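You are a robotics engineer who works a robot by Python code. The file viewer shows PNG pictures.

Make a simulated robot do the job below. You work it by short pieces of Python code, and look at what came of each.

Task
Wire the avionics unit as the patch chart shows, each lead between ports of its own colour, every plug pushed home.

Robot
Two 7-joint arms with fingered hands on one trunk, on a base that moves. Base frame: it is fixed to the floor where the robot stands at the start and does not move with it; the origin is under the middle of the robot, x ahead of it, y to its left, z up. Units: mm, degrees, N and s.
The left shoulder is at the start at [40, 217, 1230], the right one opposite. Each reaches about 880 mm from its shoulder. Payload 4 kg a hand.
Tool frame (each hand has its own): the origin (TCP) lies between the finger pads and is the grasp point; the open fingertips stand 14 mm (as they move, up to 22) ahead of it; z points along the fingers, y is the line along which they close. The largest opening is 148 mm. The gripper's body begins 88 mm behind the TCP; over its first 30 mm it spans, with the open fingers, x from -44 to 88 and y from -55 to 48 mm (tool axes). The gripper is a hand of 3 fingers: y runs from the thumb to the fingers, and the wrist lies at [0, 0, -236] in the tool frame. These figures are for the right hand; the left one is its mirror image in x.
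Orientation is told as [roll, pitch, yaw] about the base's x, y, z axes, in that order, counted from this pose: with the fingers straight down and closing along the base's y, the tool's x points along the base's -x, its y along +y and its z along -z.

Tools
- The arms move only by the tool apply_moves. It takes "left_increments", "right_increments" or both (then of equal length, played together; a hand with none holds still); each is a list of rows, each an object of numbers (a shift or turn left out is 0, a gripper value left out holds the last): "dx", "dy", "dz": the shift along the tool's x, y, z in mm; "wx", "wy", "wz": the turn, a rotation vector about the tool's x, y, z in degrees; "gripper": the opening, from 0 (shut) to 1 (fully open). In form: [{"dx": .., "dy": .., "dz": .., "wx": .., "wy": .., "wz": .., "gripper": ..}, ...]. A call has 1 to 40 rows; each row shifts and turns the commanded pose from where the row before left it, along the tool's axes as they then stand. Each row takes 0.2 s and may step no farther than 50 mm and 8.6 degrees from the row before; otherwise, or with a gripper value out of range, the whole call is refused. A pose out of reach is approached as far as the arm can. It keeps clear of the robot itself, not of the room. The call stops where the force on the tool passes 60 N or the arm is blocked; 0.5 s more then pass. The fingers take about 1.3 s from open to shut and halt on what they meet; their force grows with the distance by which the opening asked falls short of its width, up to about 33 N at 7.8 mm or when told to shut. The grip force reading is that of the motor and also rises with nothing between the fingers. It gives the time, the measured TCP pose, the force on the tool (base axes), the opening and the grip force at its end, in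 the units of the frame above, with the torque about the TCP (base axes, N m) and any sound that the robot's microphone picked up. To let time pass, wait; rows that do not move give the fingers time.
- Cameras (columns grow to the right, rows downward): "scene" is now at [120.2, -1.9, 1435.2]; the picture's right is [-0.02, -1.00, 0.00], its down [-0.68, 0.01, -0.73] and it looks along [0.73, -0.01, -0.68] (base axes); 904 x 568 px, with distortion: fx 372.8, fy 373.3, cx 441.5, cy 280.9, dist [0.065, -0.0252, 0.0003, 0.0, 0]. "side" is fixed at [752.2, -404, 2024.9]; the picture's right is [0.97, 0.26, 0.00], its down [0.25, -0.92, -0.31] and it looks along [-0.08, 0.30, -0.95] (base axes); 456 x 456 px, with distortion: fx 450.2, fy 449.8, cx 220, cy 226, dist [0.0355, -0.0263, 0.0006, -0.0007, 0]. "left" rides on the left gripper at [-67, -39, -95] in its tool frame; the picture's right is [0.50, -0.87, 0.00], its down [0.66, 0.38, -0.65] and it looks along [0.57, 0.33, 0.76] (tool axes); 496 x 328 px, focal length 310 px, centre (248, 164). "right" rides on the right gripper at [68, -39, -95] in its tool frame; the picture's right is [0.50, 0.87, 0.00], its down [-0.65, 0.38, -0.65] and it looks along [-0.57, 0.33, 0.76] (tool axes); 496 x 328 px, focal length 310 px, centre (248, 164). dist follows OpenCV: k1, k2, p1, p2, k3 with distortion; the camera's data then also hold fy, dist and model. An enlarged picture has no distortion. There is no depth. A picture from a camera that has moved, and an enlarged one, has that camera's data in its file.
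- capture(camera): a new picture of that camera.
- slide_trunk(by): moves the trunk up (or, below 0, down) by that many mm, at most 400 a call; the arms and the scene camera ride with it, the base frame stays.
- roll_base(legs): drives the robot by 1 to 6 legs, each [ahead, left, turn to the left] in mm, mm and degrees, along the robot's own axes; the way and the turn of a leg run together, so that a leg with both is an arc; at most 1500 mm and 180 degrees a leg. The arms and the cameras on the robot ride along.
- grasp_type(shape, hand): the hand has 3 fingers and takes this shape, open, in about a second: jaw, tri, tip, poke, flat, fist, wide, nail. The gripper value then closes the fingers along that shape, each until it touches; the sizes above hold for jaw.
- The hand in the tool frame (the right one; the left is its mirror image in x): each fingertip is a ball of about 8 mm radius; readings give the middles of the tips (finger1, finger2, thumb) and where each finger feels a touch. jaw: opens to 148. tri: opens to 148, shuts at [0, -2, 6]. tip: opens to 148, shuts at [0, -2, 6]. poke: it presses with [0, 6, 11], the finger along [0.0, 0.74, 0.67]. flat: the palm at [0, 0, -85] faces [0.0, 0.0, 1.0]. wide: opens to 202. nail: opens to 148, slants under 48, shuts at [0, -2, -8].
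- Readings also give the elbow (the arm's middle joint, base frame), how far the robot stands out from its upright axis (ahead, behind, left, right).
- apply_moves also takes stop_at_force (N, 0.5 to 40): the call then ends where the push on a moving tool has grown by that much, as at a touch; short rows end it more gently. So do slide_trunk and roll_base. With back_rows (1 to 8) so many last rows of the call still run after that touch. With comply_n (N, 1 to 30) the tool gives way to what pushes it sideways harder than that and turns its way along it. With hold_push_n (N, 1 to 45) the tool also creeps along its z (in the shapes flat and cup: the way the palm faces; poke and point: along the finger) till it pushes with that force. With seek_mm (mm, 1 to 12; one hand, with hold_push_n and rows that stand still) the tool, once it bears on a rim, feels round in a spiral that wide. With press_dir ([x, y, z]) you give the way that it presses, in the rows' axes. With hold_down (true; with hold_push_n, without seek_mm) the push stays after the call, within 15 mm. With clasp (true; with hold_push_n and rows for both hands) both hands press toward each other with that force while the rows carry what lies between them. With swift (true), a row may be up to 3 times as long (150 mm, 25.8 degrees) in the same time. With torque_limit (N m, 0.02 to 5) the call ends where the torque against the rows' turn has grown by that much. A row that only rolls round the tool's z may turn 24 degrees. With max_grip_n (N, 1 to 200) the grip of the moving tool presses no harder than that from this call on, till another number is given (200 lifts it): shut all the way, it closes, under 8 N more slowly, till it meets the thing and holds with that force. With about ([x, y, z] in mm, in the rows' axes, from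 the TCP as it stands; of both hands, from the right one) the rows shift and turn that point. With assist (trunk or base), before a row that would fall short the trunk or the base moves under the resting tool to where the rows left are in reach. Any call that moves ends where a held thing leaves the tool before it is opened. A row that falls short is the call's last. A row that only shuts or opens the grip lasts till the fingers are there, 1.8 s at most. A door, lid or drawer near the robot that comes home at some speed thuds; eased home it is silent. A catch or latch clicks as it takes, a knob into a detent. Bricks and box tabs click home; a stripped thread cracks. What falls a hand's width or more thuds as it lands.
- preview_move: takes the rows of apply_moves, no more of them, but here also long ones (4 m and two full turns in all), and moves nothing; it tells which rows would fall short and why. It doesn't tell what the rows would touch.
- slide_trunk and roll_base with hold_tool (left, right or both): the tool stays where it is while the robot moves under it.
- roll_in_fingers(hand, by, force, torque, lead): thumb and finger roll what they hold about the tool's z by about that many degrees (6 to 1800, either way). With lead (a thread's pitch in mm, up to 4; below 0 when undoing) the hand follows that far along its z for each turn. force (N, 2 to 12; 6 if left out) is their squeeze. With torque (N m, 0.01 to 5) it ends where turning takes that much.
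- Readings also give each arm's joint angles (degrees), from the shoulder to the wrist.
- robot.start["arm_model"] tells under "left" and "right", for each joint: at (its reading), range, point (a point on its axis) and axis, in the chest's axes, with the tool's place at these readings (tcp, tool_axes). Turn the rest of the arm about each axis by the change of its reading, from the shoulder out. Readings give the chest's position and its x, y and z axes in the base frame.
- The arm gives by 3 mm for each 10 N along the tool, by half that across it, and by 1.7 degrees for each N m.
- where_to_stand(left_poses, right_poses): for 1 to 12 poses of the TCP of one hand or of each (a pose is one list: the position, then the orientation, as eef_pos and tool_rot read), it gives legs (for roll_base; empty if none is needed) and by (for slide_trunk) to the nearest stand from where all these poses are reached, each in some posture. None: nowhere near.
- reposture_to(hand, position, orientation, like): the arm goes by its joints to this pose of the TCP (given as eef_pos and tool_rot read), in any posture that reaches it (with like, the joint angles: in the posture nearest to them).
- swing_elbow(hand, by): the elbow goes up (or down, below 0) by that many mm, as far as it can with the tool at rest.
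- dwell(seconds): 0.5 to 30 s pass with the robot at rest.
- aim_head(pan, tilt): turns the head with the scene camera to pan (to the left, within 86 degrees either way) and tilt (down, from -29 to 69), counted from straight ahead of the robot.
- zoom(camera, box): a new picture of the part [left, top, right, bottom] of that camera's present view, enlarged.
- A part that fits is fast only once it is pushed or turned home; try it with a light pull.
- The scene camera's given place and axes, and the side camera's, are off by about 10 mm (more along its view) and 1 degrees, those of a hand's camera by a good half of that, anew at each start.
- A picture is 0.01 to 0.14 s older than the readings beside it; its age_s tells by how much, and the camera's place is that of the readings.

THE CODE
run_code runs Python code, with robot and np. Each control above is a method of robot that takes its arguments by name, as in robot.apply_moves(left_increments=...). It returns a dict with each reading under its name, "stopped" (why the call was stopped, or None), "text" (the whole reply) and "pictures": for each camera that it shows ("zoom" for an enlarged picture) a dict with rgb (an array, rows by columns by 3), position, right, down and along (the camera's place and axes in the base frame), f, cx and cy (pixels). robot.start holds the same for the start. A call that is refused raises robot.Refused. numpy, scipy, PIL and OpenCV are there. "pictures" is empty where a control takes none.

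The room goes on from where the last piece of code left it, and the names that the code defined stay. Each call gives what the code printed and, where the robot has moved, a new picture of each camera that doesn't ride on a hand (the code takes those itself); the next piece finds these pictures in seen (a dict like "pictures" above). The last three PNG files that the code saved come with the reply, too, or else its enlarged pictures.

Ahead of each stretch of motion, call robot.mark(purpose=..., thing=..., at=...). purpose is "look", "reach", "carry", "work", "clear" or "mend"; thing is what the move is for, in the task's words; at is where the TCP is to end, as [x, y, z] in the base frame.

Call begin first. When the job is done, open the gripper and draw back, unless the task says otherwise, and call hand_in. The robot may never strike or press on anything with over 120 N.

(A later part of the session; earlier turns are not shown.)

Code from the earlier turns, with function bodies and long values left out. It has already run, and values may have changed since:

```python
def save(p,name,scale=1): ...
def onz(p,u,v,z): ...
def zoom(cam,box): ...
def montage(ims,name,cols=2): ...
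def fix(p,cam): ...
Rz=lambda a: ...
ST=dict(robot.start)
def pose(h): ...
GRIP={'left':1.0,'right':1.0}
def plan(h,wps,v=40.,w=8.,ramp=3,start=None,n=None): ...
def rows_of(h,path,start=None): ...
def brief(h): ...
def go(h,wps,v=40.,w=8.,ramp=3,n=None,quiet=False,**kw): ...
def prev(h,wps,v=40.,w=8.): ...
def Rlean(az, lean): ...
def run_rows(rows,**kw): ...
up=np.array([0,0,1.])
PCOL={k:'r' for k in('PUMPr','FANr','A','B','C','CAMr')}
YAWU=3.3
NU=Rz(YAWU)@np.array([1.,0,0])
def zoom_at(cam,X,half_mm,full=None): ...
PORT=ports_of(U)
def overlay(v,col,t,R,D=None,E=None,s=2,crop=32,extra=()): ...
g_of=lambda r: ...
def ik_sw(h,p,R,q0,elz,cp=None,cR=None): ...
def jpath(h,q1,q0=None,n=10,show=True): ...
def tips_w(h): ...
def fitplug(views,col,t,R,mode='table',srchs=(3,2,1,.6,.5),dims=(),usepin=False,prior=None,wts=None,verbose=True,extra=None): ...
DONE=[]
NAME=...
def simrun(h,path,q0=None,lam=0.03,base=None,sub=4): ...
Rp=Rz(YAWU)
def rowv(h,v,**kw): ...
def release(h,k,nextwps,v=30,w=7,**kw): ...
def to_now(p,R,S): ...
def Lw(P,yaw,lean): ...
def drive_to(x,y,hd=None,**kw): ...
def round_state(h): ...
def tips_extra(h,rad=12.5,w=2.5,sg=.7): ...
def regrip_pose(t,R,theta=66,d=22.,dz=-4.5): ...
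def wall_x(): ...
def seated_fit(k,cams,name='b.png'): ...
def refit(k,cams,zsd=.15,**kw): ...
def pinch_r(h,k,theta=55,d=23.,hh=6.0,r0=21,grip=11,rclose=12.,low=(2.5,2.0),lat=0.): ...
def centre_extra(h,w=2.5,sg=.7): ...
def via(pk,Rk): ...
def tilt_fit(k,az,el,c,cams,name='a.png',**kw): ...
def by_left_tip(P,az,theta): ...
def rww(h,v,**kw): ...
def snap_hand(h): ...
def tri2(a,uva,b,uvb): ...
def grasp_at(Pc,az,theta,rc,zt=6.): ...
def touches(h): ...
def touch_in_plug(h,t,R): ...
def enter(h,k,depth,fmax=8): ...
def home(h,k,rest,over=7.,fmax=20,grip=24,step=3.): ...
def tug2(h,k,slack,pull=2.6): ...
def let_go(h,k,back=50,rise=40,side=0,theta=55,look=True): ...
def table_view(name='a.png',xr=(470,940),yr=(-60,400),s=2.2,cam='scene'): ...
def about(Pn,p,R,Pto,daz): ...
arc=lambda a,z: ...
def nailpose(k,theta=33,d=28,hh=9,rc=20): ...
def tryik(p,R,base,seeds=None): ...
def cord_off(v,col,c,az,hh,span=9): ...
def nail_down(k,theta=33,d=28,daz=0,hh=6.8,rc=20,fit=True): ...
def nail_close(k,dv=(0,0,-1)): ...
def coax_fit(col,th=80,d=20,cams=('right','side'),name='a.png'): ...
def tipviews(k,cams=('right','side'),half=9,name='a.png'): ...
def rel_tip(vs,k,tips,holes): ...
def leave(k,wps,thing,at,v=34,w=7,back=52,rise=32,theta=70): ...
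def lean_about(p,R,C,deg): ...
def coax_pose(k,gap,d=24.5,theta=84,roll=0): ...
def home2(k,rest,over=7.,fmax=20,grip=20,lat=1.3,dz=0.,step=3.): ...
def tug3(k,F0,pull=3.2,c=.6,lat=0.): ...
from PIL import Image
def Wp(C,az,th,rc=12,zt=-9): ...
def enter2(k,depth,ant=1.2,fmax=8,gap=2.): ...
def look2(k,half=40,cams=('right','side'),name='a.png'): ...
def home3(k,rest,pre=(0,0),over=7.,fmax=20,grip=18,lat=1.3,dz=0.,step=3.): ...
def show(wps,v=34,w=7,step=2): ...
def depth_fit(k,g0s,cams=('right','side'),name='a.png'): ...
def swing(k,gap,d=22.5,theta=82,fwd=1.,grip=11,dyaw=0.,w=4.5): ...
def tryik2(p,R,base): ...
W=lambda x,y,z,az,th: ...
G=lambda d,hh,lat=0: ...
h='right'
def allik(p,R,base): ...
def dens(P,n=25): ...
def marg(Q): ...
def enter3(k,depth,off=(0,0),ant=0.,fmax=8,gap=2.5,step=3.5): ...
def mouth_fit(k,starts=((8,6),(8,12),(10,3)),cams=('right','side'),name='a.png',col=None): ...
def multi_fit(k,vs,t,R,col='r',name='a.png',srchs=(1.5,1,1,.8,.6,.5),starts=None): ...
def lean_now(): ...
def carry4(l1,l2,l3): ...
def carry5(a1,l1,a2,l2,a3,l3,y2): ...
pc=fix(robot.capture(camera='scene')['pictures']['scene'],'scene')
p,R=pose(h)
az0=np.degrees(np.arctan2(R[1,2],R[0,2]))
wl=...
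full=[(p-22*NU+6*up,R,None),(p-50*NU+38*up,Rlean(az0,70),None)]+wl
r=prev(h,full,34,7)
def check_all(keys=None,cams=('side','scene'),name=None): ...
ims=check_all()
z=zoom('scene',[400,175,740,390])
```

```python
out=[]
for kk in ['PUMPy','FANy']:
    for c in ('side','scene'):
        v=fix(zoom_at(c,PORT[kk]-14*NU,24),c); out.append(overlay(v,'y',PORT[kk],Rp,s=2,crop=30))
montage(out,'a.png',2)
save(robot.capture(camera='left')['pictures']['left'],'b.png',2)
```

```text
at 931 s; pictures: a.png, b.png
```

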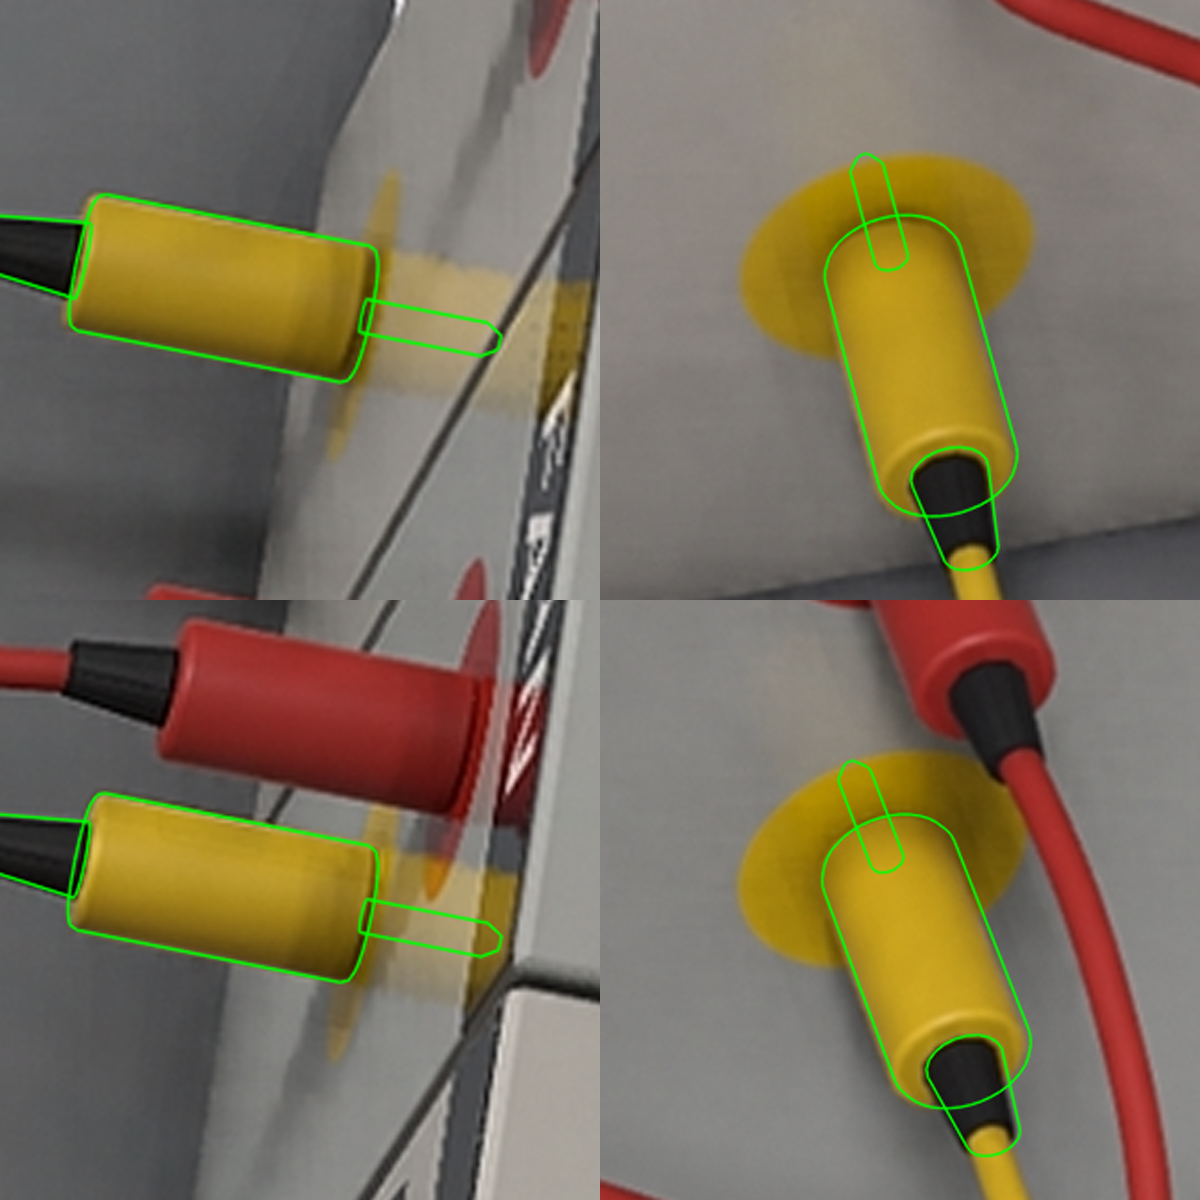

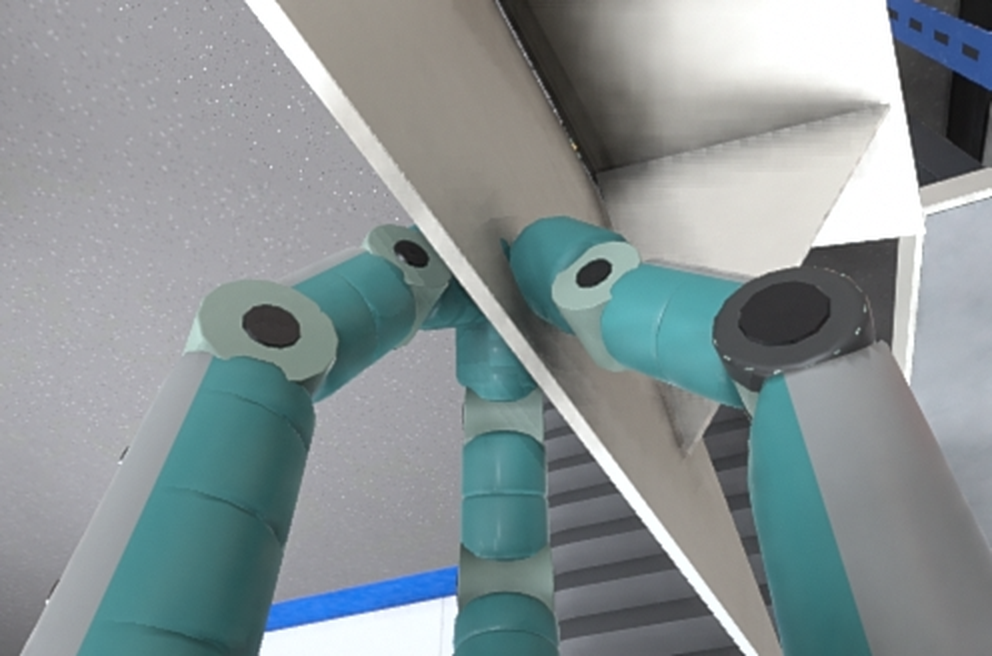

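```python
k='PUMPy'
def Rroll(az,th,ro): return Rlean(az,th)@Rz(ro)
Rg=Rroll(YAWU,78,-120); X=PORT[k]-(0.7+20.5)*NU; pg=X-Rg@np.array([0,0,-4.5]); print(pg.round(1),'camera',(pg+Rg@[68,-39,-95]).round())
pre=pg-40*NU+10*up
wl=[(np.array([640.,-130,1050]),Rroll(-6,36,-25),g_of(34)),(np.array([690.,40,1020]),Rroll(0,58,-80),g_of(28)),(np.array([755.,92,950]),Rroll(2,72,-116),g_of(24)),(pre,Rg,g_of(23))]
path=plan(h,wl+[(pg,Rg,None)],34,7.6); Q,Er,El=simrun(h,path)
for (p_,R_,g_),q,e,el in list(zip(path,Q,Er,El))[::2]: print(p_.round(),'cam',(p_+R_@[68,-39,-95]).round(),q.round(),round(e,1),el.round())
print(Q[-1].round()); r=prev(h,wl+[(pg,Rg,None)],34,7.6)
C0=np.array([770,40,920.]); za=fix(zoom_at('scene',C0,120),'scene'); zb=fix(zoom_at('side',C0,120),'side')
montage([np.asarray(za['rgb']),np.asarray(zb['rgb'])],'a.png',2)
```

```text
[851.   81.5 899.5] camera [762. 144. 958.]
[ 614. -249. 1047.] cam [ 602. -315. 1151.] [ 83.  86. -97. 131.  86. -85. -89.] 0.0 [ 331. -414. 1319.]
[ 622. -212. 1049.] cam [ 612. -273. 1156.] [ 82.  83. -98. 137.  78. -86. -88.] 0.0 [ 353. -409. 1314.]
[ 633. -161. 1050.] cam [ 625. -213. 1161.] [ 80.  75. -99. 143.  68. -91. -85.] 0.0 [ 395. -394. 1303.]
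[ 645. -111. 1050.] cam [ 635. -150. 1166.] [  78.   66. -102.  144.   61. -101.  -83.] 16.4 [ 447. -367. 1286.]
[ 655.  -66. 1046.] cam [ 641.  -89. 1166.] [  76.   56. -105.  144.   57. -113.  -83.] 20.4 [ 496. -328. 1265.]
[ 665.  -25. 1039.] cam [ 644.  -30. 1161.] [  74.   46. -109.  144.   55. -122.  -85.] 3.9 [ 533. -285. 1246.]
[ 676.   12. 1030.] cam [ 646.   24. 1149.] [  74.   38. -113.  141.   52. -127.  -91.] 0.0 [ 559. -245. 1232.]
[ 691.   42. 1019.] cam [ 649.   70. 1131.] [  75.   32. -118.  135.   47. -127. -100.] 0.0 [ 578. -209. 1229.]
[ 709.   66. 1001.] cam [ 653.  110. 1102.] [  76.   25. -125.  128.   43. -127. -108.] 0.0 [ 593. -172. 1228.]
[730.  85. 975.] cam [ 661.  142. 1059.] [  76.   18. -132.  118.   39. -125. -115.] 0.0 [ 603. -131. 1223.]
[772.  88. 935.] cam [ 689.  150. 1000.] [  74.   12. -142.  102.   29. -116. -119.] 0.0 [ 605.  -95. 1209.]
[825.  79. 905.] cam [737. 141. 963.] [  72.    8. -147.   85.   21. -103. -120.] 2.6 [ 602.  -74. 1196.]
[851.  82. 900.] cam [762. 144. 958.] [  72.    7. -147.   79.   19.  -95. -122.] 0.7 [ 601.  -68. 1193.]
[  72.    7. -147.   79.   19.  -95. -122.]
25 rows: right hand would fall short: row 6, 7, 8 (row 6: joint 4 at its end (1 is at the shoulder); short by 18.0 mm and 5.0 degrees; another posture of the arm reaches the last pose; with assist the robot looks for a place from which the rows are in reach)
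right fingertips at the last pose, as now bent (base frame): [[859.0, 83.0, 939.0], [848.0, 47.0, 880.0], [844.0, 117.0, 880.0]]
at 931 s; pictures: scene, side, a.png
```

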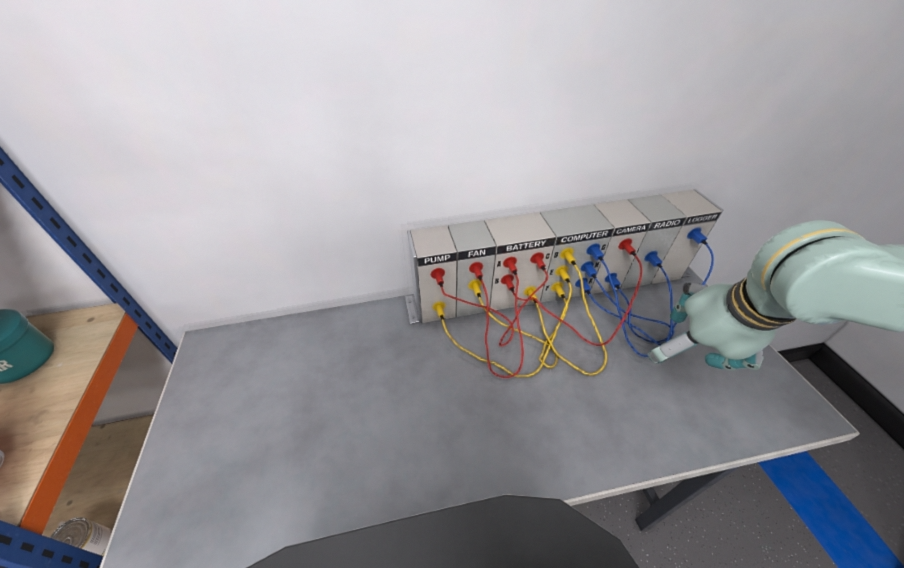

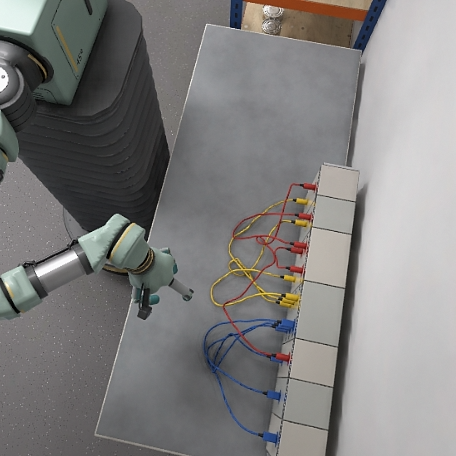

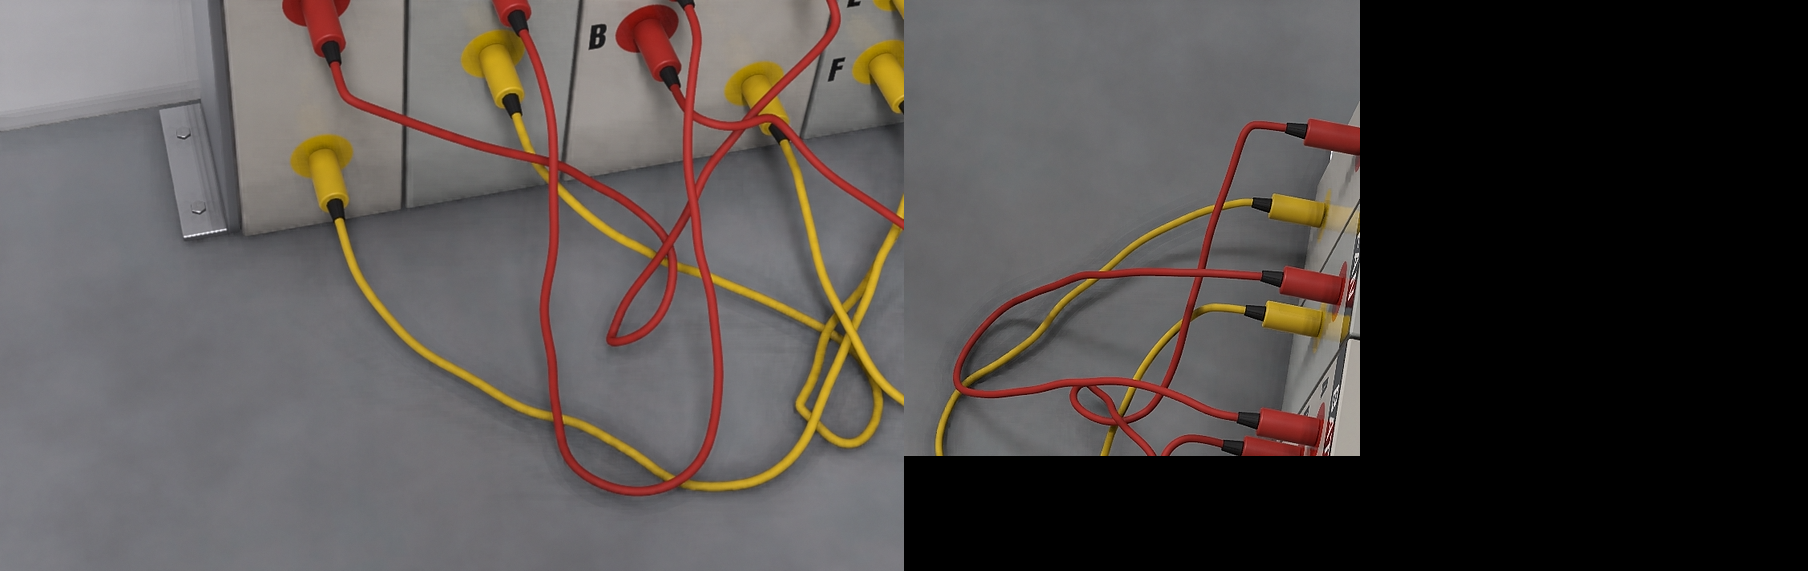

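```python
Rg=Rroll(YAWU,76,-120); pg=X-Rg@np.array([0,0,-4.5])
pre2=np.array([752.,92,955])
for elz in (1130,1170):
    q1,e,el=ik_sw(h,pre2,Rroll(YAWU,70,-120),np.array([60,18,-105,115,10,-120,-110.]),elz); print(q1.round(),e.round(2),el.round())
    w5=[(pg-48*NU+7*up,Rg,g_of(23)),(pg,Rg,None),(pg+10*NU,Rg,None)]
    Qd,Ed,Eld=simrun(h,plan(h,w5,14,5,start=(pre2,Rroll(YAWU,70,-120))),q0=q1); print(' at plug',Qd[-1].round(),Eld[-1].round(),Ed.max().round(1),marg(Qd).round())
out=jpath(h,q1,n=8); print([(p_+R_@[68,-39,-95]).round().tolist() for p_,R_ in out])
```

```text
[  55.   28. -106.  111.   12. -106. -161.] 0.0 [ 540. -185. 1130.]
 at plug [  59.   19. -114.   78.   -2.  -82. -152.] [ 561. -135. 1134.] 0.0 12.0
[  65.   24. -120.  111.   20. -112. -146.] 0.0 [ 573. -164. 1170.]
 at plug [  66.   15. -129.   78.    7.  -87. -140.] [ 584. -112. 1165.] 0.0 18.0
0.0 tcp [ 609. -255. 1049.] z [ 0.33 -0.09 -0.94] thumb [ 0.91 -0.23  0.34] wrist [ 530. -235. 1271.] elbow [ 323. -416. 1320.]
0.1 tcp [ 640. -247. 1026.] z [ 0.36 -0.18 -0.91] thumb [0.93 0.07 0.35] wrist [ 555. -204. 1242.] elbow [ 371. -404. 1310.]
0.2 tcp [ 671. -230. 1005.] z [ 0.42 -0.26 -0.87] thumb [0.88 0.36 0.31] wrist [ 573. -170. 1211.] elbow [ 416. -385. 1295.]
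0.4 tcp [ 701. -203.  987.] z [ 0.5  -0.3  -0.81] thumb [0.75 0.62 0.23] wrist [ 584. -132. 1178.] elbow [ 457. -360. 1278.]
0.5 tcp [ 728. -164.  971.] z [ 0.59 -0.31 -0.74] thumb [0.56 0.82 0.11] wrist [ 588.  -91. 1146.] elbow [ 493. -329. 1258.]
0.6 tcp [ 749. -114.  960.] z [ 0.7  -0.27 -0.66] thumb [ 0.34  0.94 -0.03] wrist [ 584.  -50. 1115.] elbow [ 523. -294. 1237.]
0.8 tcp [762. -53. 952.] z [ 0.8  -0.2  -0.57] thumb [ 0.11  0.98 -0.18] wrist [ 573.   -7. 1086.] elbow [ 546. -254. 1214.]
0.9 tcp [763.  16. 950.] z [ 0.88 -0.08 -0.46] thumb [-0.08  0.94 -0.33] wrist [ 555.   36. 1059.] elbow [ 563. -210. 1192.]
1.0 tcp [752.  92. 955.] z [ 0.94  0.06 -0.34] thumb [-0.23  0.85 -0.47] wrist [ 531.   78. 1036.] elbow [ 573. -164. 1170.]
[[596.0, -322.0, 1152.0], [642.0, -294.0, 1140.0], [682.0, -252.0, 1125.0], [713.0, -199.0, 1109.0], [732.0, -135.0, 1091.0], [738.0, -65.0, 1072.0], [730.0, 9.0, 1054.0], [708.0, 83.0, 1038.0], [672.0, 155.0, 1024.0]]
at 931 s; pictures: none, as the robot has not moved
```

```python
for ro in (-120,-100):
  for (l1,r1,l2,r2,th) in [(24,-25,42,-75,76),(24,-25,42,-75,68),(24,0,50,-40,72),(20,-50,34,-105,72)]:
    Rg=Rroll(YAWU,th,ro); pg=X-Rg@np.array([0,0,-4.5])
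    wl=[(np.array([660.,-130,1015]),Rroll(-4,l1,r1),g_of(34)),(np.array([700.,30,995]),Rroll(2,l2,r2),g_of(28)),(np.array([752.,90,948]),Rroll(3,th-9,ro+4),g_of(24)),(pg-45*NU+8*up,Rg,g_of(23)),(pg,Rg,None),(pg+10*NU,Rg,None)]
    path=plan(h,wl,34,7.6); Q,Er,El=simrun(h,path); print(ro,(l1,r1,l2,r2,th),len(path),'err',Er.max().round(1),'marg',marg(Q).round(),'q4max',Q[:,3].max().round(),Q[-1].round(),El[-1].round())
```

```text
-120 (24, -25, 42, -75, 76) 25 err 0.0 marg 8.0 q4max 133.0 [  70.   11. -139.   78.   13.  -89. -132.] [ 596.  -90. 1184.]
-120 (24, -25, 42, -75, 68) 25 err 0.0 marg 11.0 q4max 133.0 [  73.   14. -135.   82.   16.  -81. -141.] [ 601. -105. 1203.]
-120 (24, 0, 50, -40, 72) 28 err 1.2 marg 0.0 q4max 134.0 [  76.    7. -147.   80.   20.  -87. -127.] [ 608.  -69. 1214.]
-120 (20, -50, 34, -105, 72) 27 err 0.0 marg 14.0 q4max 130.0 [  67.   17. -127.   80.    9.  -83. -145.] [ 586. -120. 1173.]
-100 (24, -25, 42, -75, 76) 23 err 0.0 marg 11.0 q4max 133.0 [  67.   14. -133.   78.    9.  -88. -117.] [ 589. -104. 1173.]
-100 (24, -25, 42, -75, 68) 23 err 0.0 marg 11.0 q4max 133.0 [  70.   16. -129.   82.   13.  -80. -126.] [ 594. -118. 1190.]
-100 (24, 0, 50, -40, 72) 26 err 0.0 marg 4.0 q4max 135.0 [  74.   10. -143.   80.   18.  -86. -111.] [ 605.  -81. 1206.]
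-100 (20, -50, 34, -105, 72) 27 err 0.0 marg 14.0 q4max 130.0 [  64.   19. -120.   80.    5.  -81. -130.] [ 576. -131. 1159.]
at 931 s; pictures: none, as the robot has not moved
```

```python
Rg=Rroll(YAWU,74,-120); pg=X-Rg@np.array([0,0,-4.5])
wl=[(np.array([660.,-130,1015]),Rroll(-4,20,-50),g_of(32)),(np.array([700.,30,995]),Rroll(2,34,-105),g_of(26)),(np.array([752.,88,950]),Rroll(3,64,-118),g_of(23)),(pg-42*NU+9*up,Rg,g_of(23))]
r=prev(h,wl+[(pg,Rg,None),(pg+10*NU,Rg,None)],34,7.6)
if 'every row is in reach' in r:
    robot.mark(purpose='reach',thing='yellow plug in the PUMP port',at=pg.round().tolist())
    go(h,wl,v=32,w=7.6); touches(h)
    print('tips rel port',((tips_w(h)-PORT[k])@Rp).round(1).tolist())
    montage([np.asarray(zoom_at(c,PORT[k]-50*NU,70)['rgb']) for c in (h,'side')],'a.png',2)
```

```text
27 rows: every row is in reach
right fingertips at the last pose, as now bent (base frame): [[872.0, 83.0, 938.0], [857.0, 48.0, 880.0], [853.0, 117.0, 881.0]]
right t 936.9 pos [806.8  78.7 908.8] rpy [  59.8   56.4 -112.2] F [-0.5  0.6 -0.5] M [0.04 0.03 0.01] open 29.6 gf 0.0
   q [  65.   20. -126.   93.   10.  -98. -141.] elbow [ 578. -144. 1166.] tips [[20.0, 12.1, -8.0], [-20.5, 12.1, -7.2], [0.1, -22.4, -7.6]] {}
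tips rel port [[-62.3, -0.5, 33.0], [-71.3, -20.7, -0.9], [-71.5, 19.5, -0.2]]
at 937 s; pictures: scene, side, a.png
```

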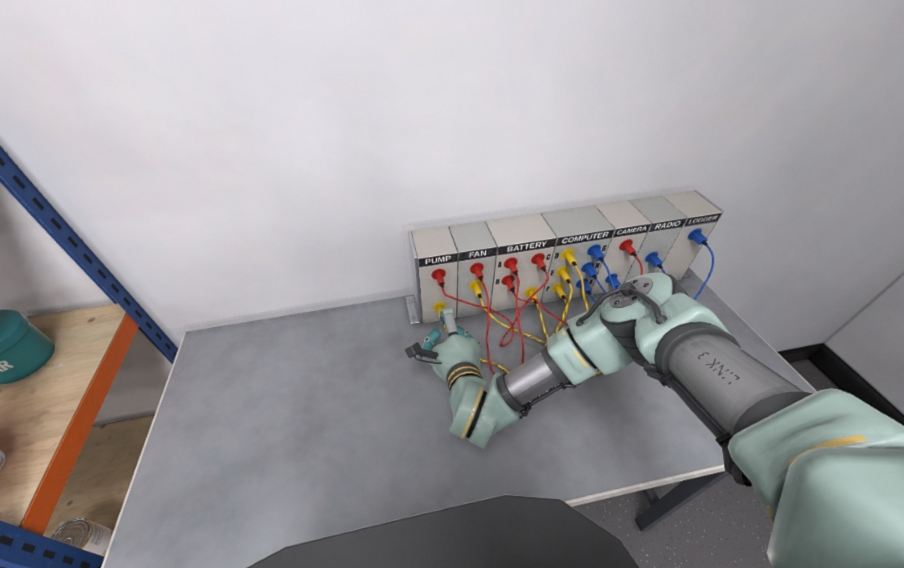

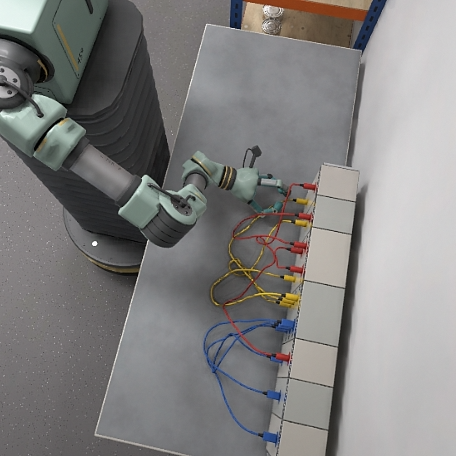

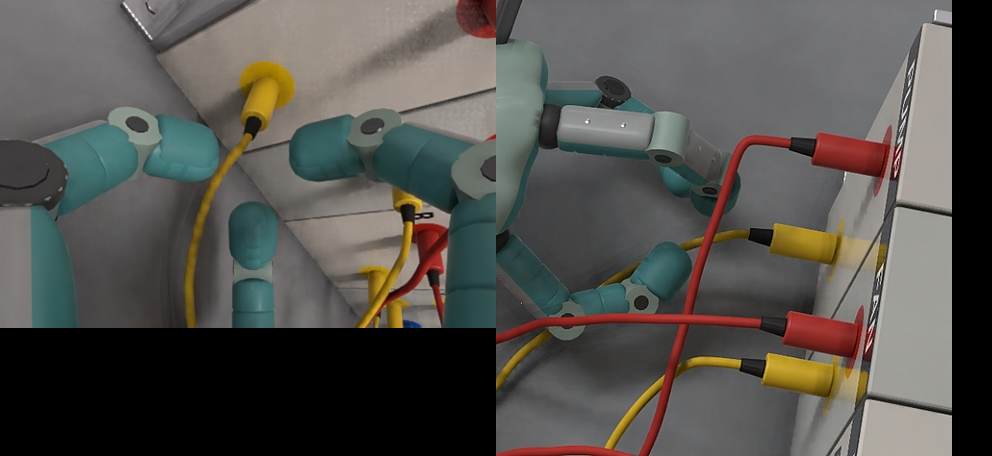

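```python
c=((tips_w(h)-PORT[k])@Rp).mean(0); p,Rt=pose(h); dv=Rp@(np.array([-24.,0,.3])-c)
go(h,[(p+dv*[.55,.55,.9],Rt,None),(p+dv,Rt,g_of(22))],v=10,w=4,ramp=2); touches(h)
print('tips rel port',((tips_w(h)-PORT[k])@Rp).round(1).tolist(),((tips_w(h)-PORT[k])@Rp).mean(0).round(1))
vs=[fix(zoom_at(c,PORT[k]-14*NU,28),c) for c in (h,'side')]
t,R,D,Es=fitplug(vs[:1],'y',PORT[k]-.7*NU,Rp,mode='free',srchs=(3,2,1,1,.6,.5),prior=[1,4,4,.01,.5,.5],verbose=False); print((Rp.T@(t-PORT[k])).round(1),((tips_w(h)-t)@R).mean(0).round(1))
montage([overlay(v,'y',PORT[k],Rp,s=2,crop=40) for v in vs],'a.png',2)
```

```text
right t 938.7 pos [851.7  82.9 896.9] rpy [  59.6   56.4 -112.2] F [0.2 0.2 0.1] M [ 0.   -0.01 -0.01] open 28.3 gf 0.2
   q [  66.   17. -128.   82.    8.  -88. -142.] elbow [ 586. -124. 1170.] tips [[19.1, 10.5, -8.2], [-18.7, 11.2, -7.6], [0.6, -22.0, -7.5]] {}
tips rel port [[-17.8, 1.7, 19.7], [-26.2, -17.7, -11.6], [-26.2, 20.7, -11.4]] [-23.4   1.6  -1.1]
[-0.1 -1.  -1.6] [-23.3   2.6   0.6]
at 939 s; pictures: scene, side, a.png
```

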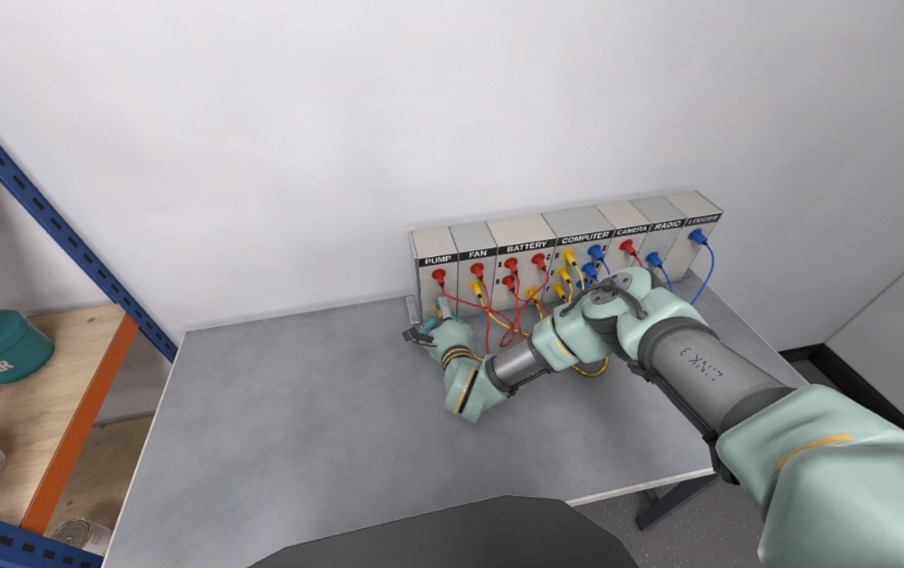

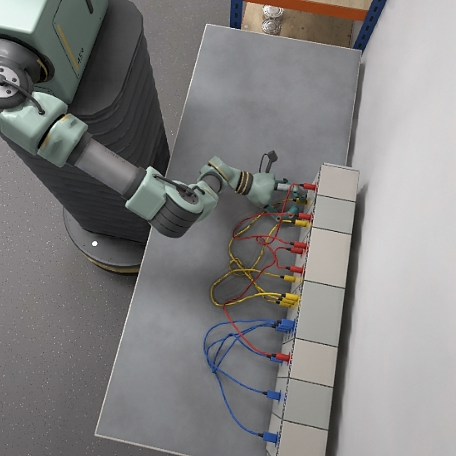

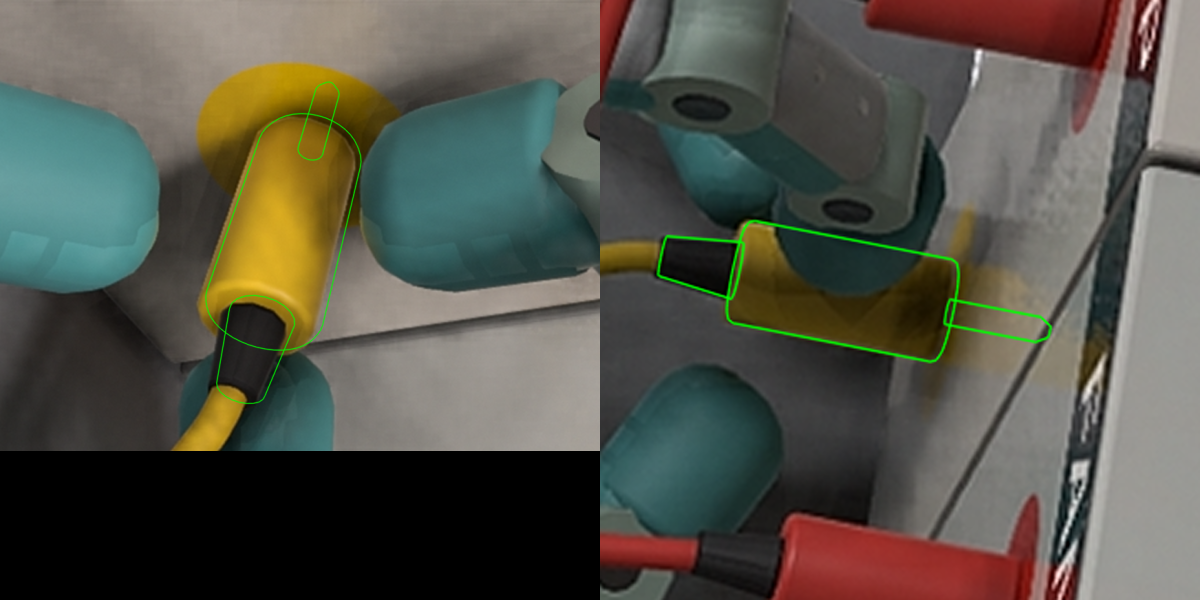

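```python
robot.mark(purpose='work',thing='push the plug home in '+NAME[k],at=(pose(h)[0]+1*NU).round().tolist())
run_rows({h:[rowv(h,[-.5,-1.9,.4],gripper=g_of(16)),dict(dx=0.,gripper=g_of(9)),dict(dx=0.)]},max_grip_n=23); touches(h); print((Rp.T@np.array(ST[h+'_wrist_force'])).round(1))
if sum(c is not None for c in ST.get(h+'_touch') or [])==3:
    ok,F=home3(k,1.,pre=(0,0),lat=1.2,step=2.6,grip=24,over=9.5,fmax=17); print(ok)
out=[]
for c in ('side','scene'):
    v=fix(zoom_at(c,PORT[k]-14*NU,24),c); out.append(overlay(v,'y',PORT[k],Rp,s=2,crop=30))
montage(out,'a.png',2)
```

```text
tip [11.4, 6.3, -8.7] h 66.1 touch offset ([-4.0, -3.8, 9.3], 'h', np.float64(58.4))
  tip [-10.3, 6.5, -9.1] h 48.2 touch offset ([2.5, -2.8, 1.0], 'h', np.float64(48.7))
  tip [-0.1, -12.6, -9.9] h 47.8 touch offset ([-0.4, 4.8, 1.3], 'h', np.float64(49.4))
[1.6 0.2 3.8]
pushed: adv [ 2.4  1.  -1.2] of 1.0 F [-14.4  -0.6   6.9] gf 23.7 tips rel port [[-19.5, 0.8, 13.7], [-25.2, -11.4, -3.6], [-25.1, 11.0, -4.1]]
False
at 942 s; pictures: scene, side, a.png
```

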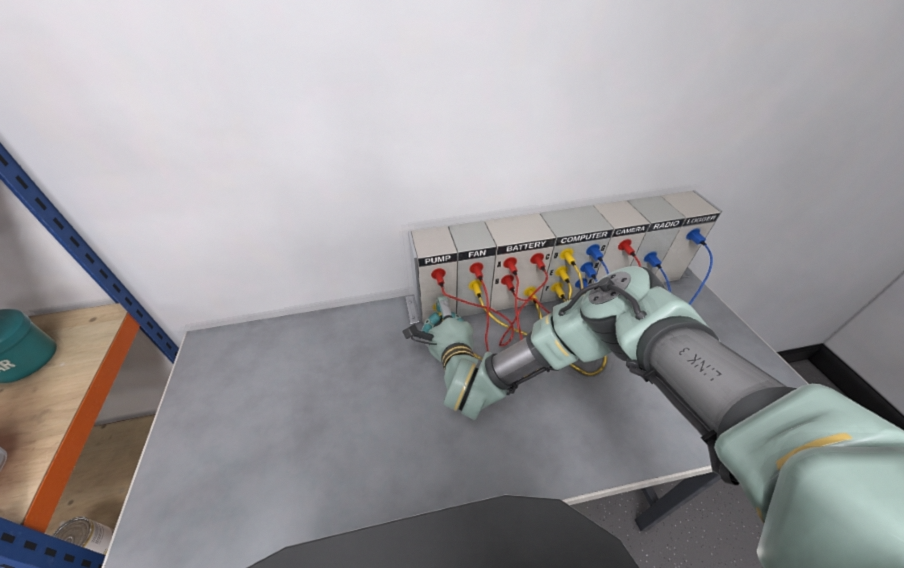

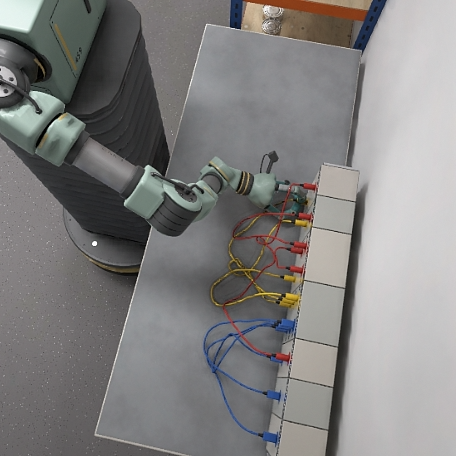

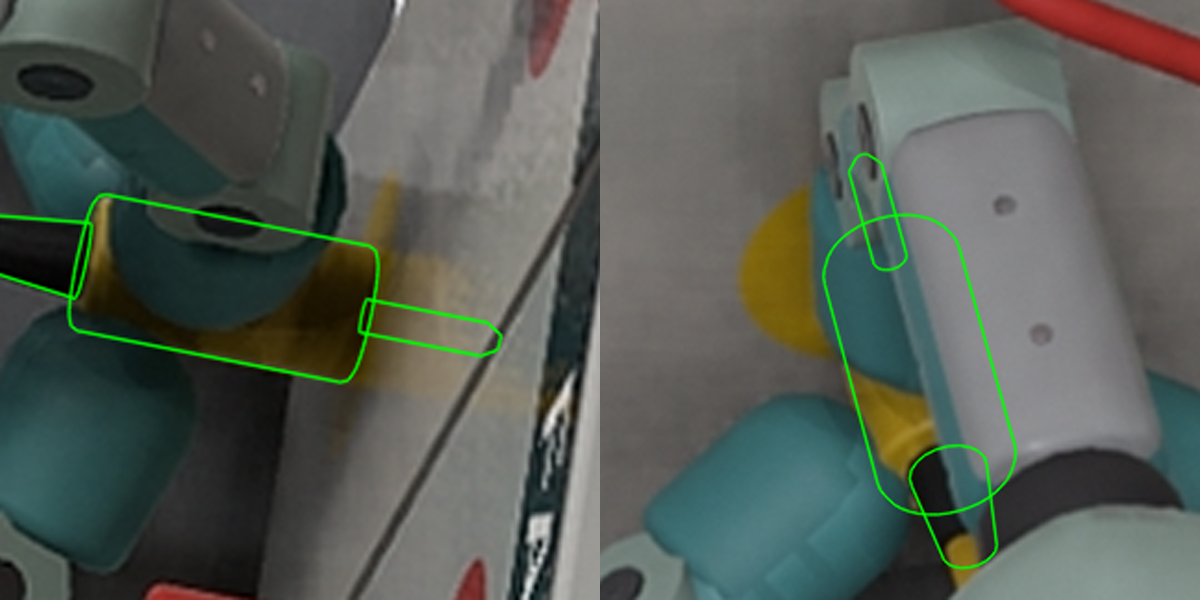

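```python
p0=pose(h)[0]; robot.mark(purpose='work',thing='light pull on the plug in '+NAME[k],at=(p0-2*NU).round().tolist())
run_rows({h:[rowv(h,[-12./4,-1.2/4,1.6/4]) for _ in range(4)]+[dict(dx=0.)]*3}); F=Rp.T@np.array(ST[h+'_mean force']); print('pull: moved',(Rp.T@(pose(h)[0]-p0)).round(1),'F',F.round(1))
out=[]
for c in ('side','right'):
    v=fix(zoom_at(c,PORT[k]-14*NU,24),c); out.append(overlay(v,'y',PORT[k],Rp,s=2,crop=30))
montage(out,'a.png',2)
```

```text
pull: moved [-1.6 -1.6  2. ] F [4.3 1.4 0.2]
at 943 s; pictures: scene, side, a.png
```

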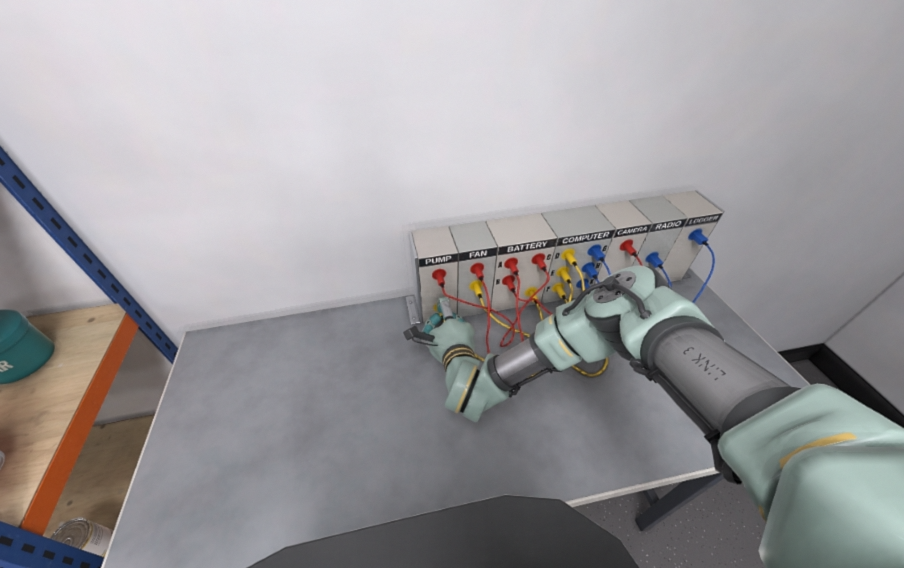

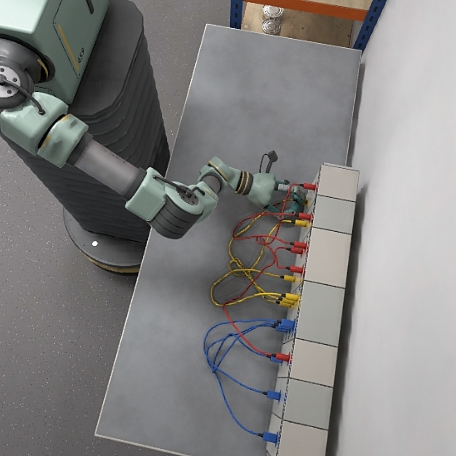

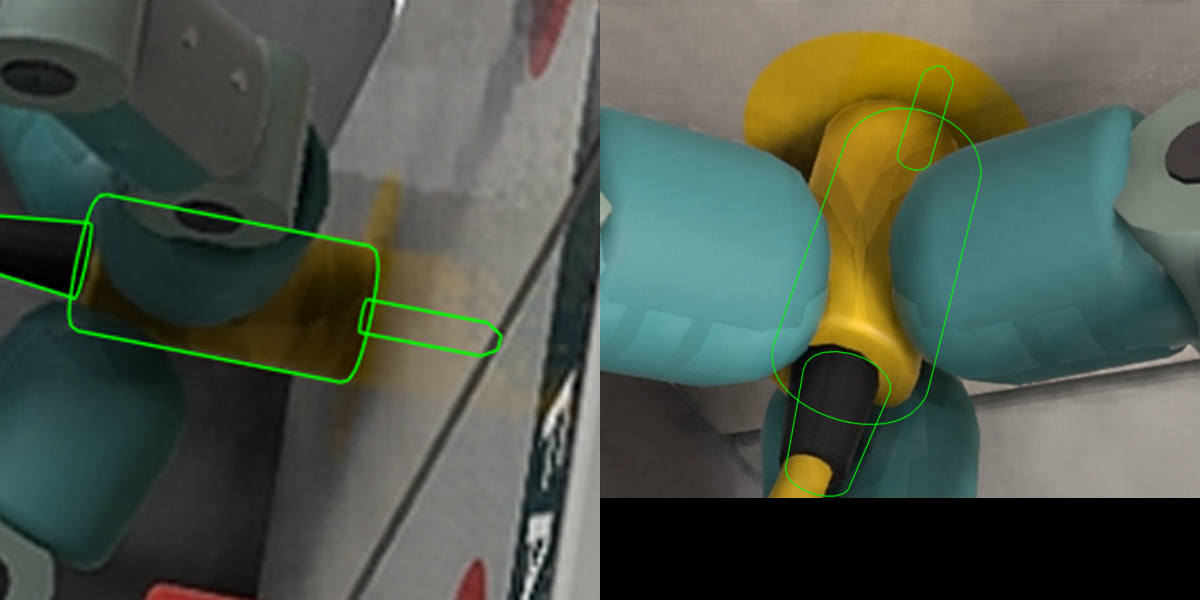

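```python
p,Rt=pose(h)
wl=[(p-42*NU+9*up,Rt,g_of(23)),(np.array([752.,88,950]),Rroll(3,64,-118),None),(np.array([700.,30,995]),Rroll(2,34,-105),g_of(28)),(np.array([660.,-130,1015]),Rroll(-4,20,-70),g_of(34)),(np.array([615.,-265,1030]),Rroll(-10,14,-45),g_of(40))]
show(wl,32,7.6,4); r=prev(h,wl,32,7.6)
if 'every row is in reach' in r:
    robot.mark(purpose='clear',thing='plug in '+NAME[k],at=[615,-265,1030])
    d=Rt.T@(2.0*NU); GRIP[h]=g_of(22); st=(p,Rt)
    rows=[dict(dx=d[0],dy=d[1],dz=d[2],gripper=g_of(19)),dict(dx=0.,gripper=g_of(22))]
    run_rows({h:rows+rows_of(h,plan(h,wl,v=32,w=7.6,ramp=4,start=st),st)}); brief(h)
    ims=check_all(['PUMPy','PUMPr','FANy','FANr','BATy','F'])
    out=[]
    for c in ('side','scene'):
        v=fix(zoom_at(c,PORT[k]-14*NU,24),c); out.append(overlay(v,'y',PORT[k],Rp,s=2,crop=30))
    montage(out,'a.png',2)
```

```text
[  66.   18. -128.   84.    8.  -89. -141.] 0.0 [ 583. -124. 1170.]
[  67.   25. -119.  113.   26. -108. -147.] 0.0 [ 577. -168. 1184.]
[  79.   37. -108.  127.   61.  -98. -154.] 0.0 [ 572. -233. 1261.]
[  83.   56. -105.  130.   75.  -89. -150.] 0.0 [ 503. -325. 1294.]
[  85.   74. -103.  127.   86.  -83. -148.] 0.0 [ 404. -389. 1314.]
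[  87.   86. -102.  123.   94.  -82. -147.] 0.0 [ 335. -411. 1322.]
[  87.   86. -102.  123.   94.  -82. -147.] 0.0
21 rows: every row is in reach
right fingertips at the last pose, as now bent (base frame): [[613.0, -275.0, 1039.0], [599.0, -259.0, 1036.0], [621.0, -257.0, 1041.0]]
right t 949.2 pos [ 616.  -265.1 1030.4] rpy [ -9.7   9.7 124.1] F [-0.3  0.  -0.1] M [-0.01  0.01  0.03] open 62.2 gf 0.1
   q [  86.   86. -100.  124.   95.  -84. -146.] elbow [ 337. -414. 1320.] tips [[34.8, 20.1, 0.3], [-34.4, 18.7, 1.2], [-0.1, -38.5, 1.0]] {}
{'PUMPy': (0.0, 82), 'PUMPr': (-0.0, 89), 'FANy': (-0.1, 83), 'FANr': (-0.1, 88), 'BATy': (-0.2, 59), 'F': (-0.2, 82)}
at 949 s; pictures: scene, side, a.png
```

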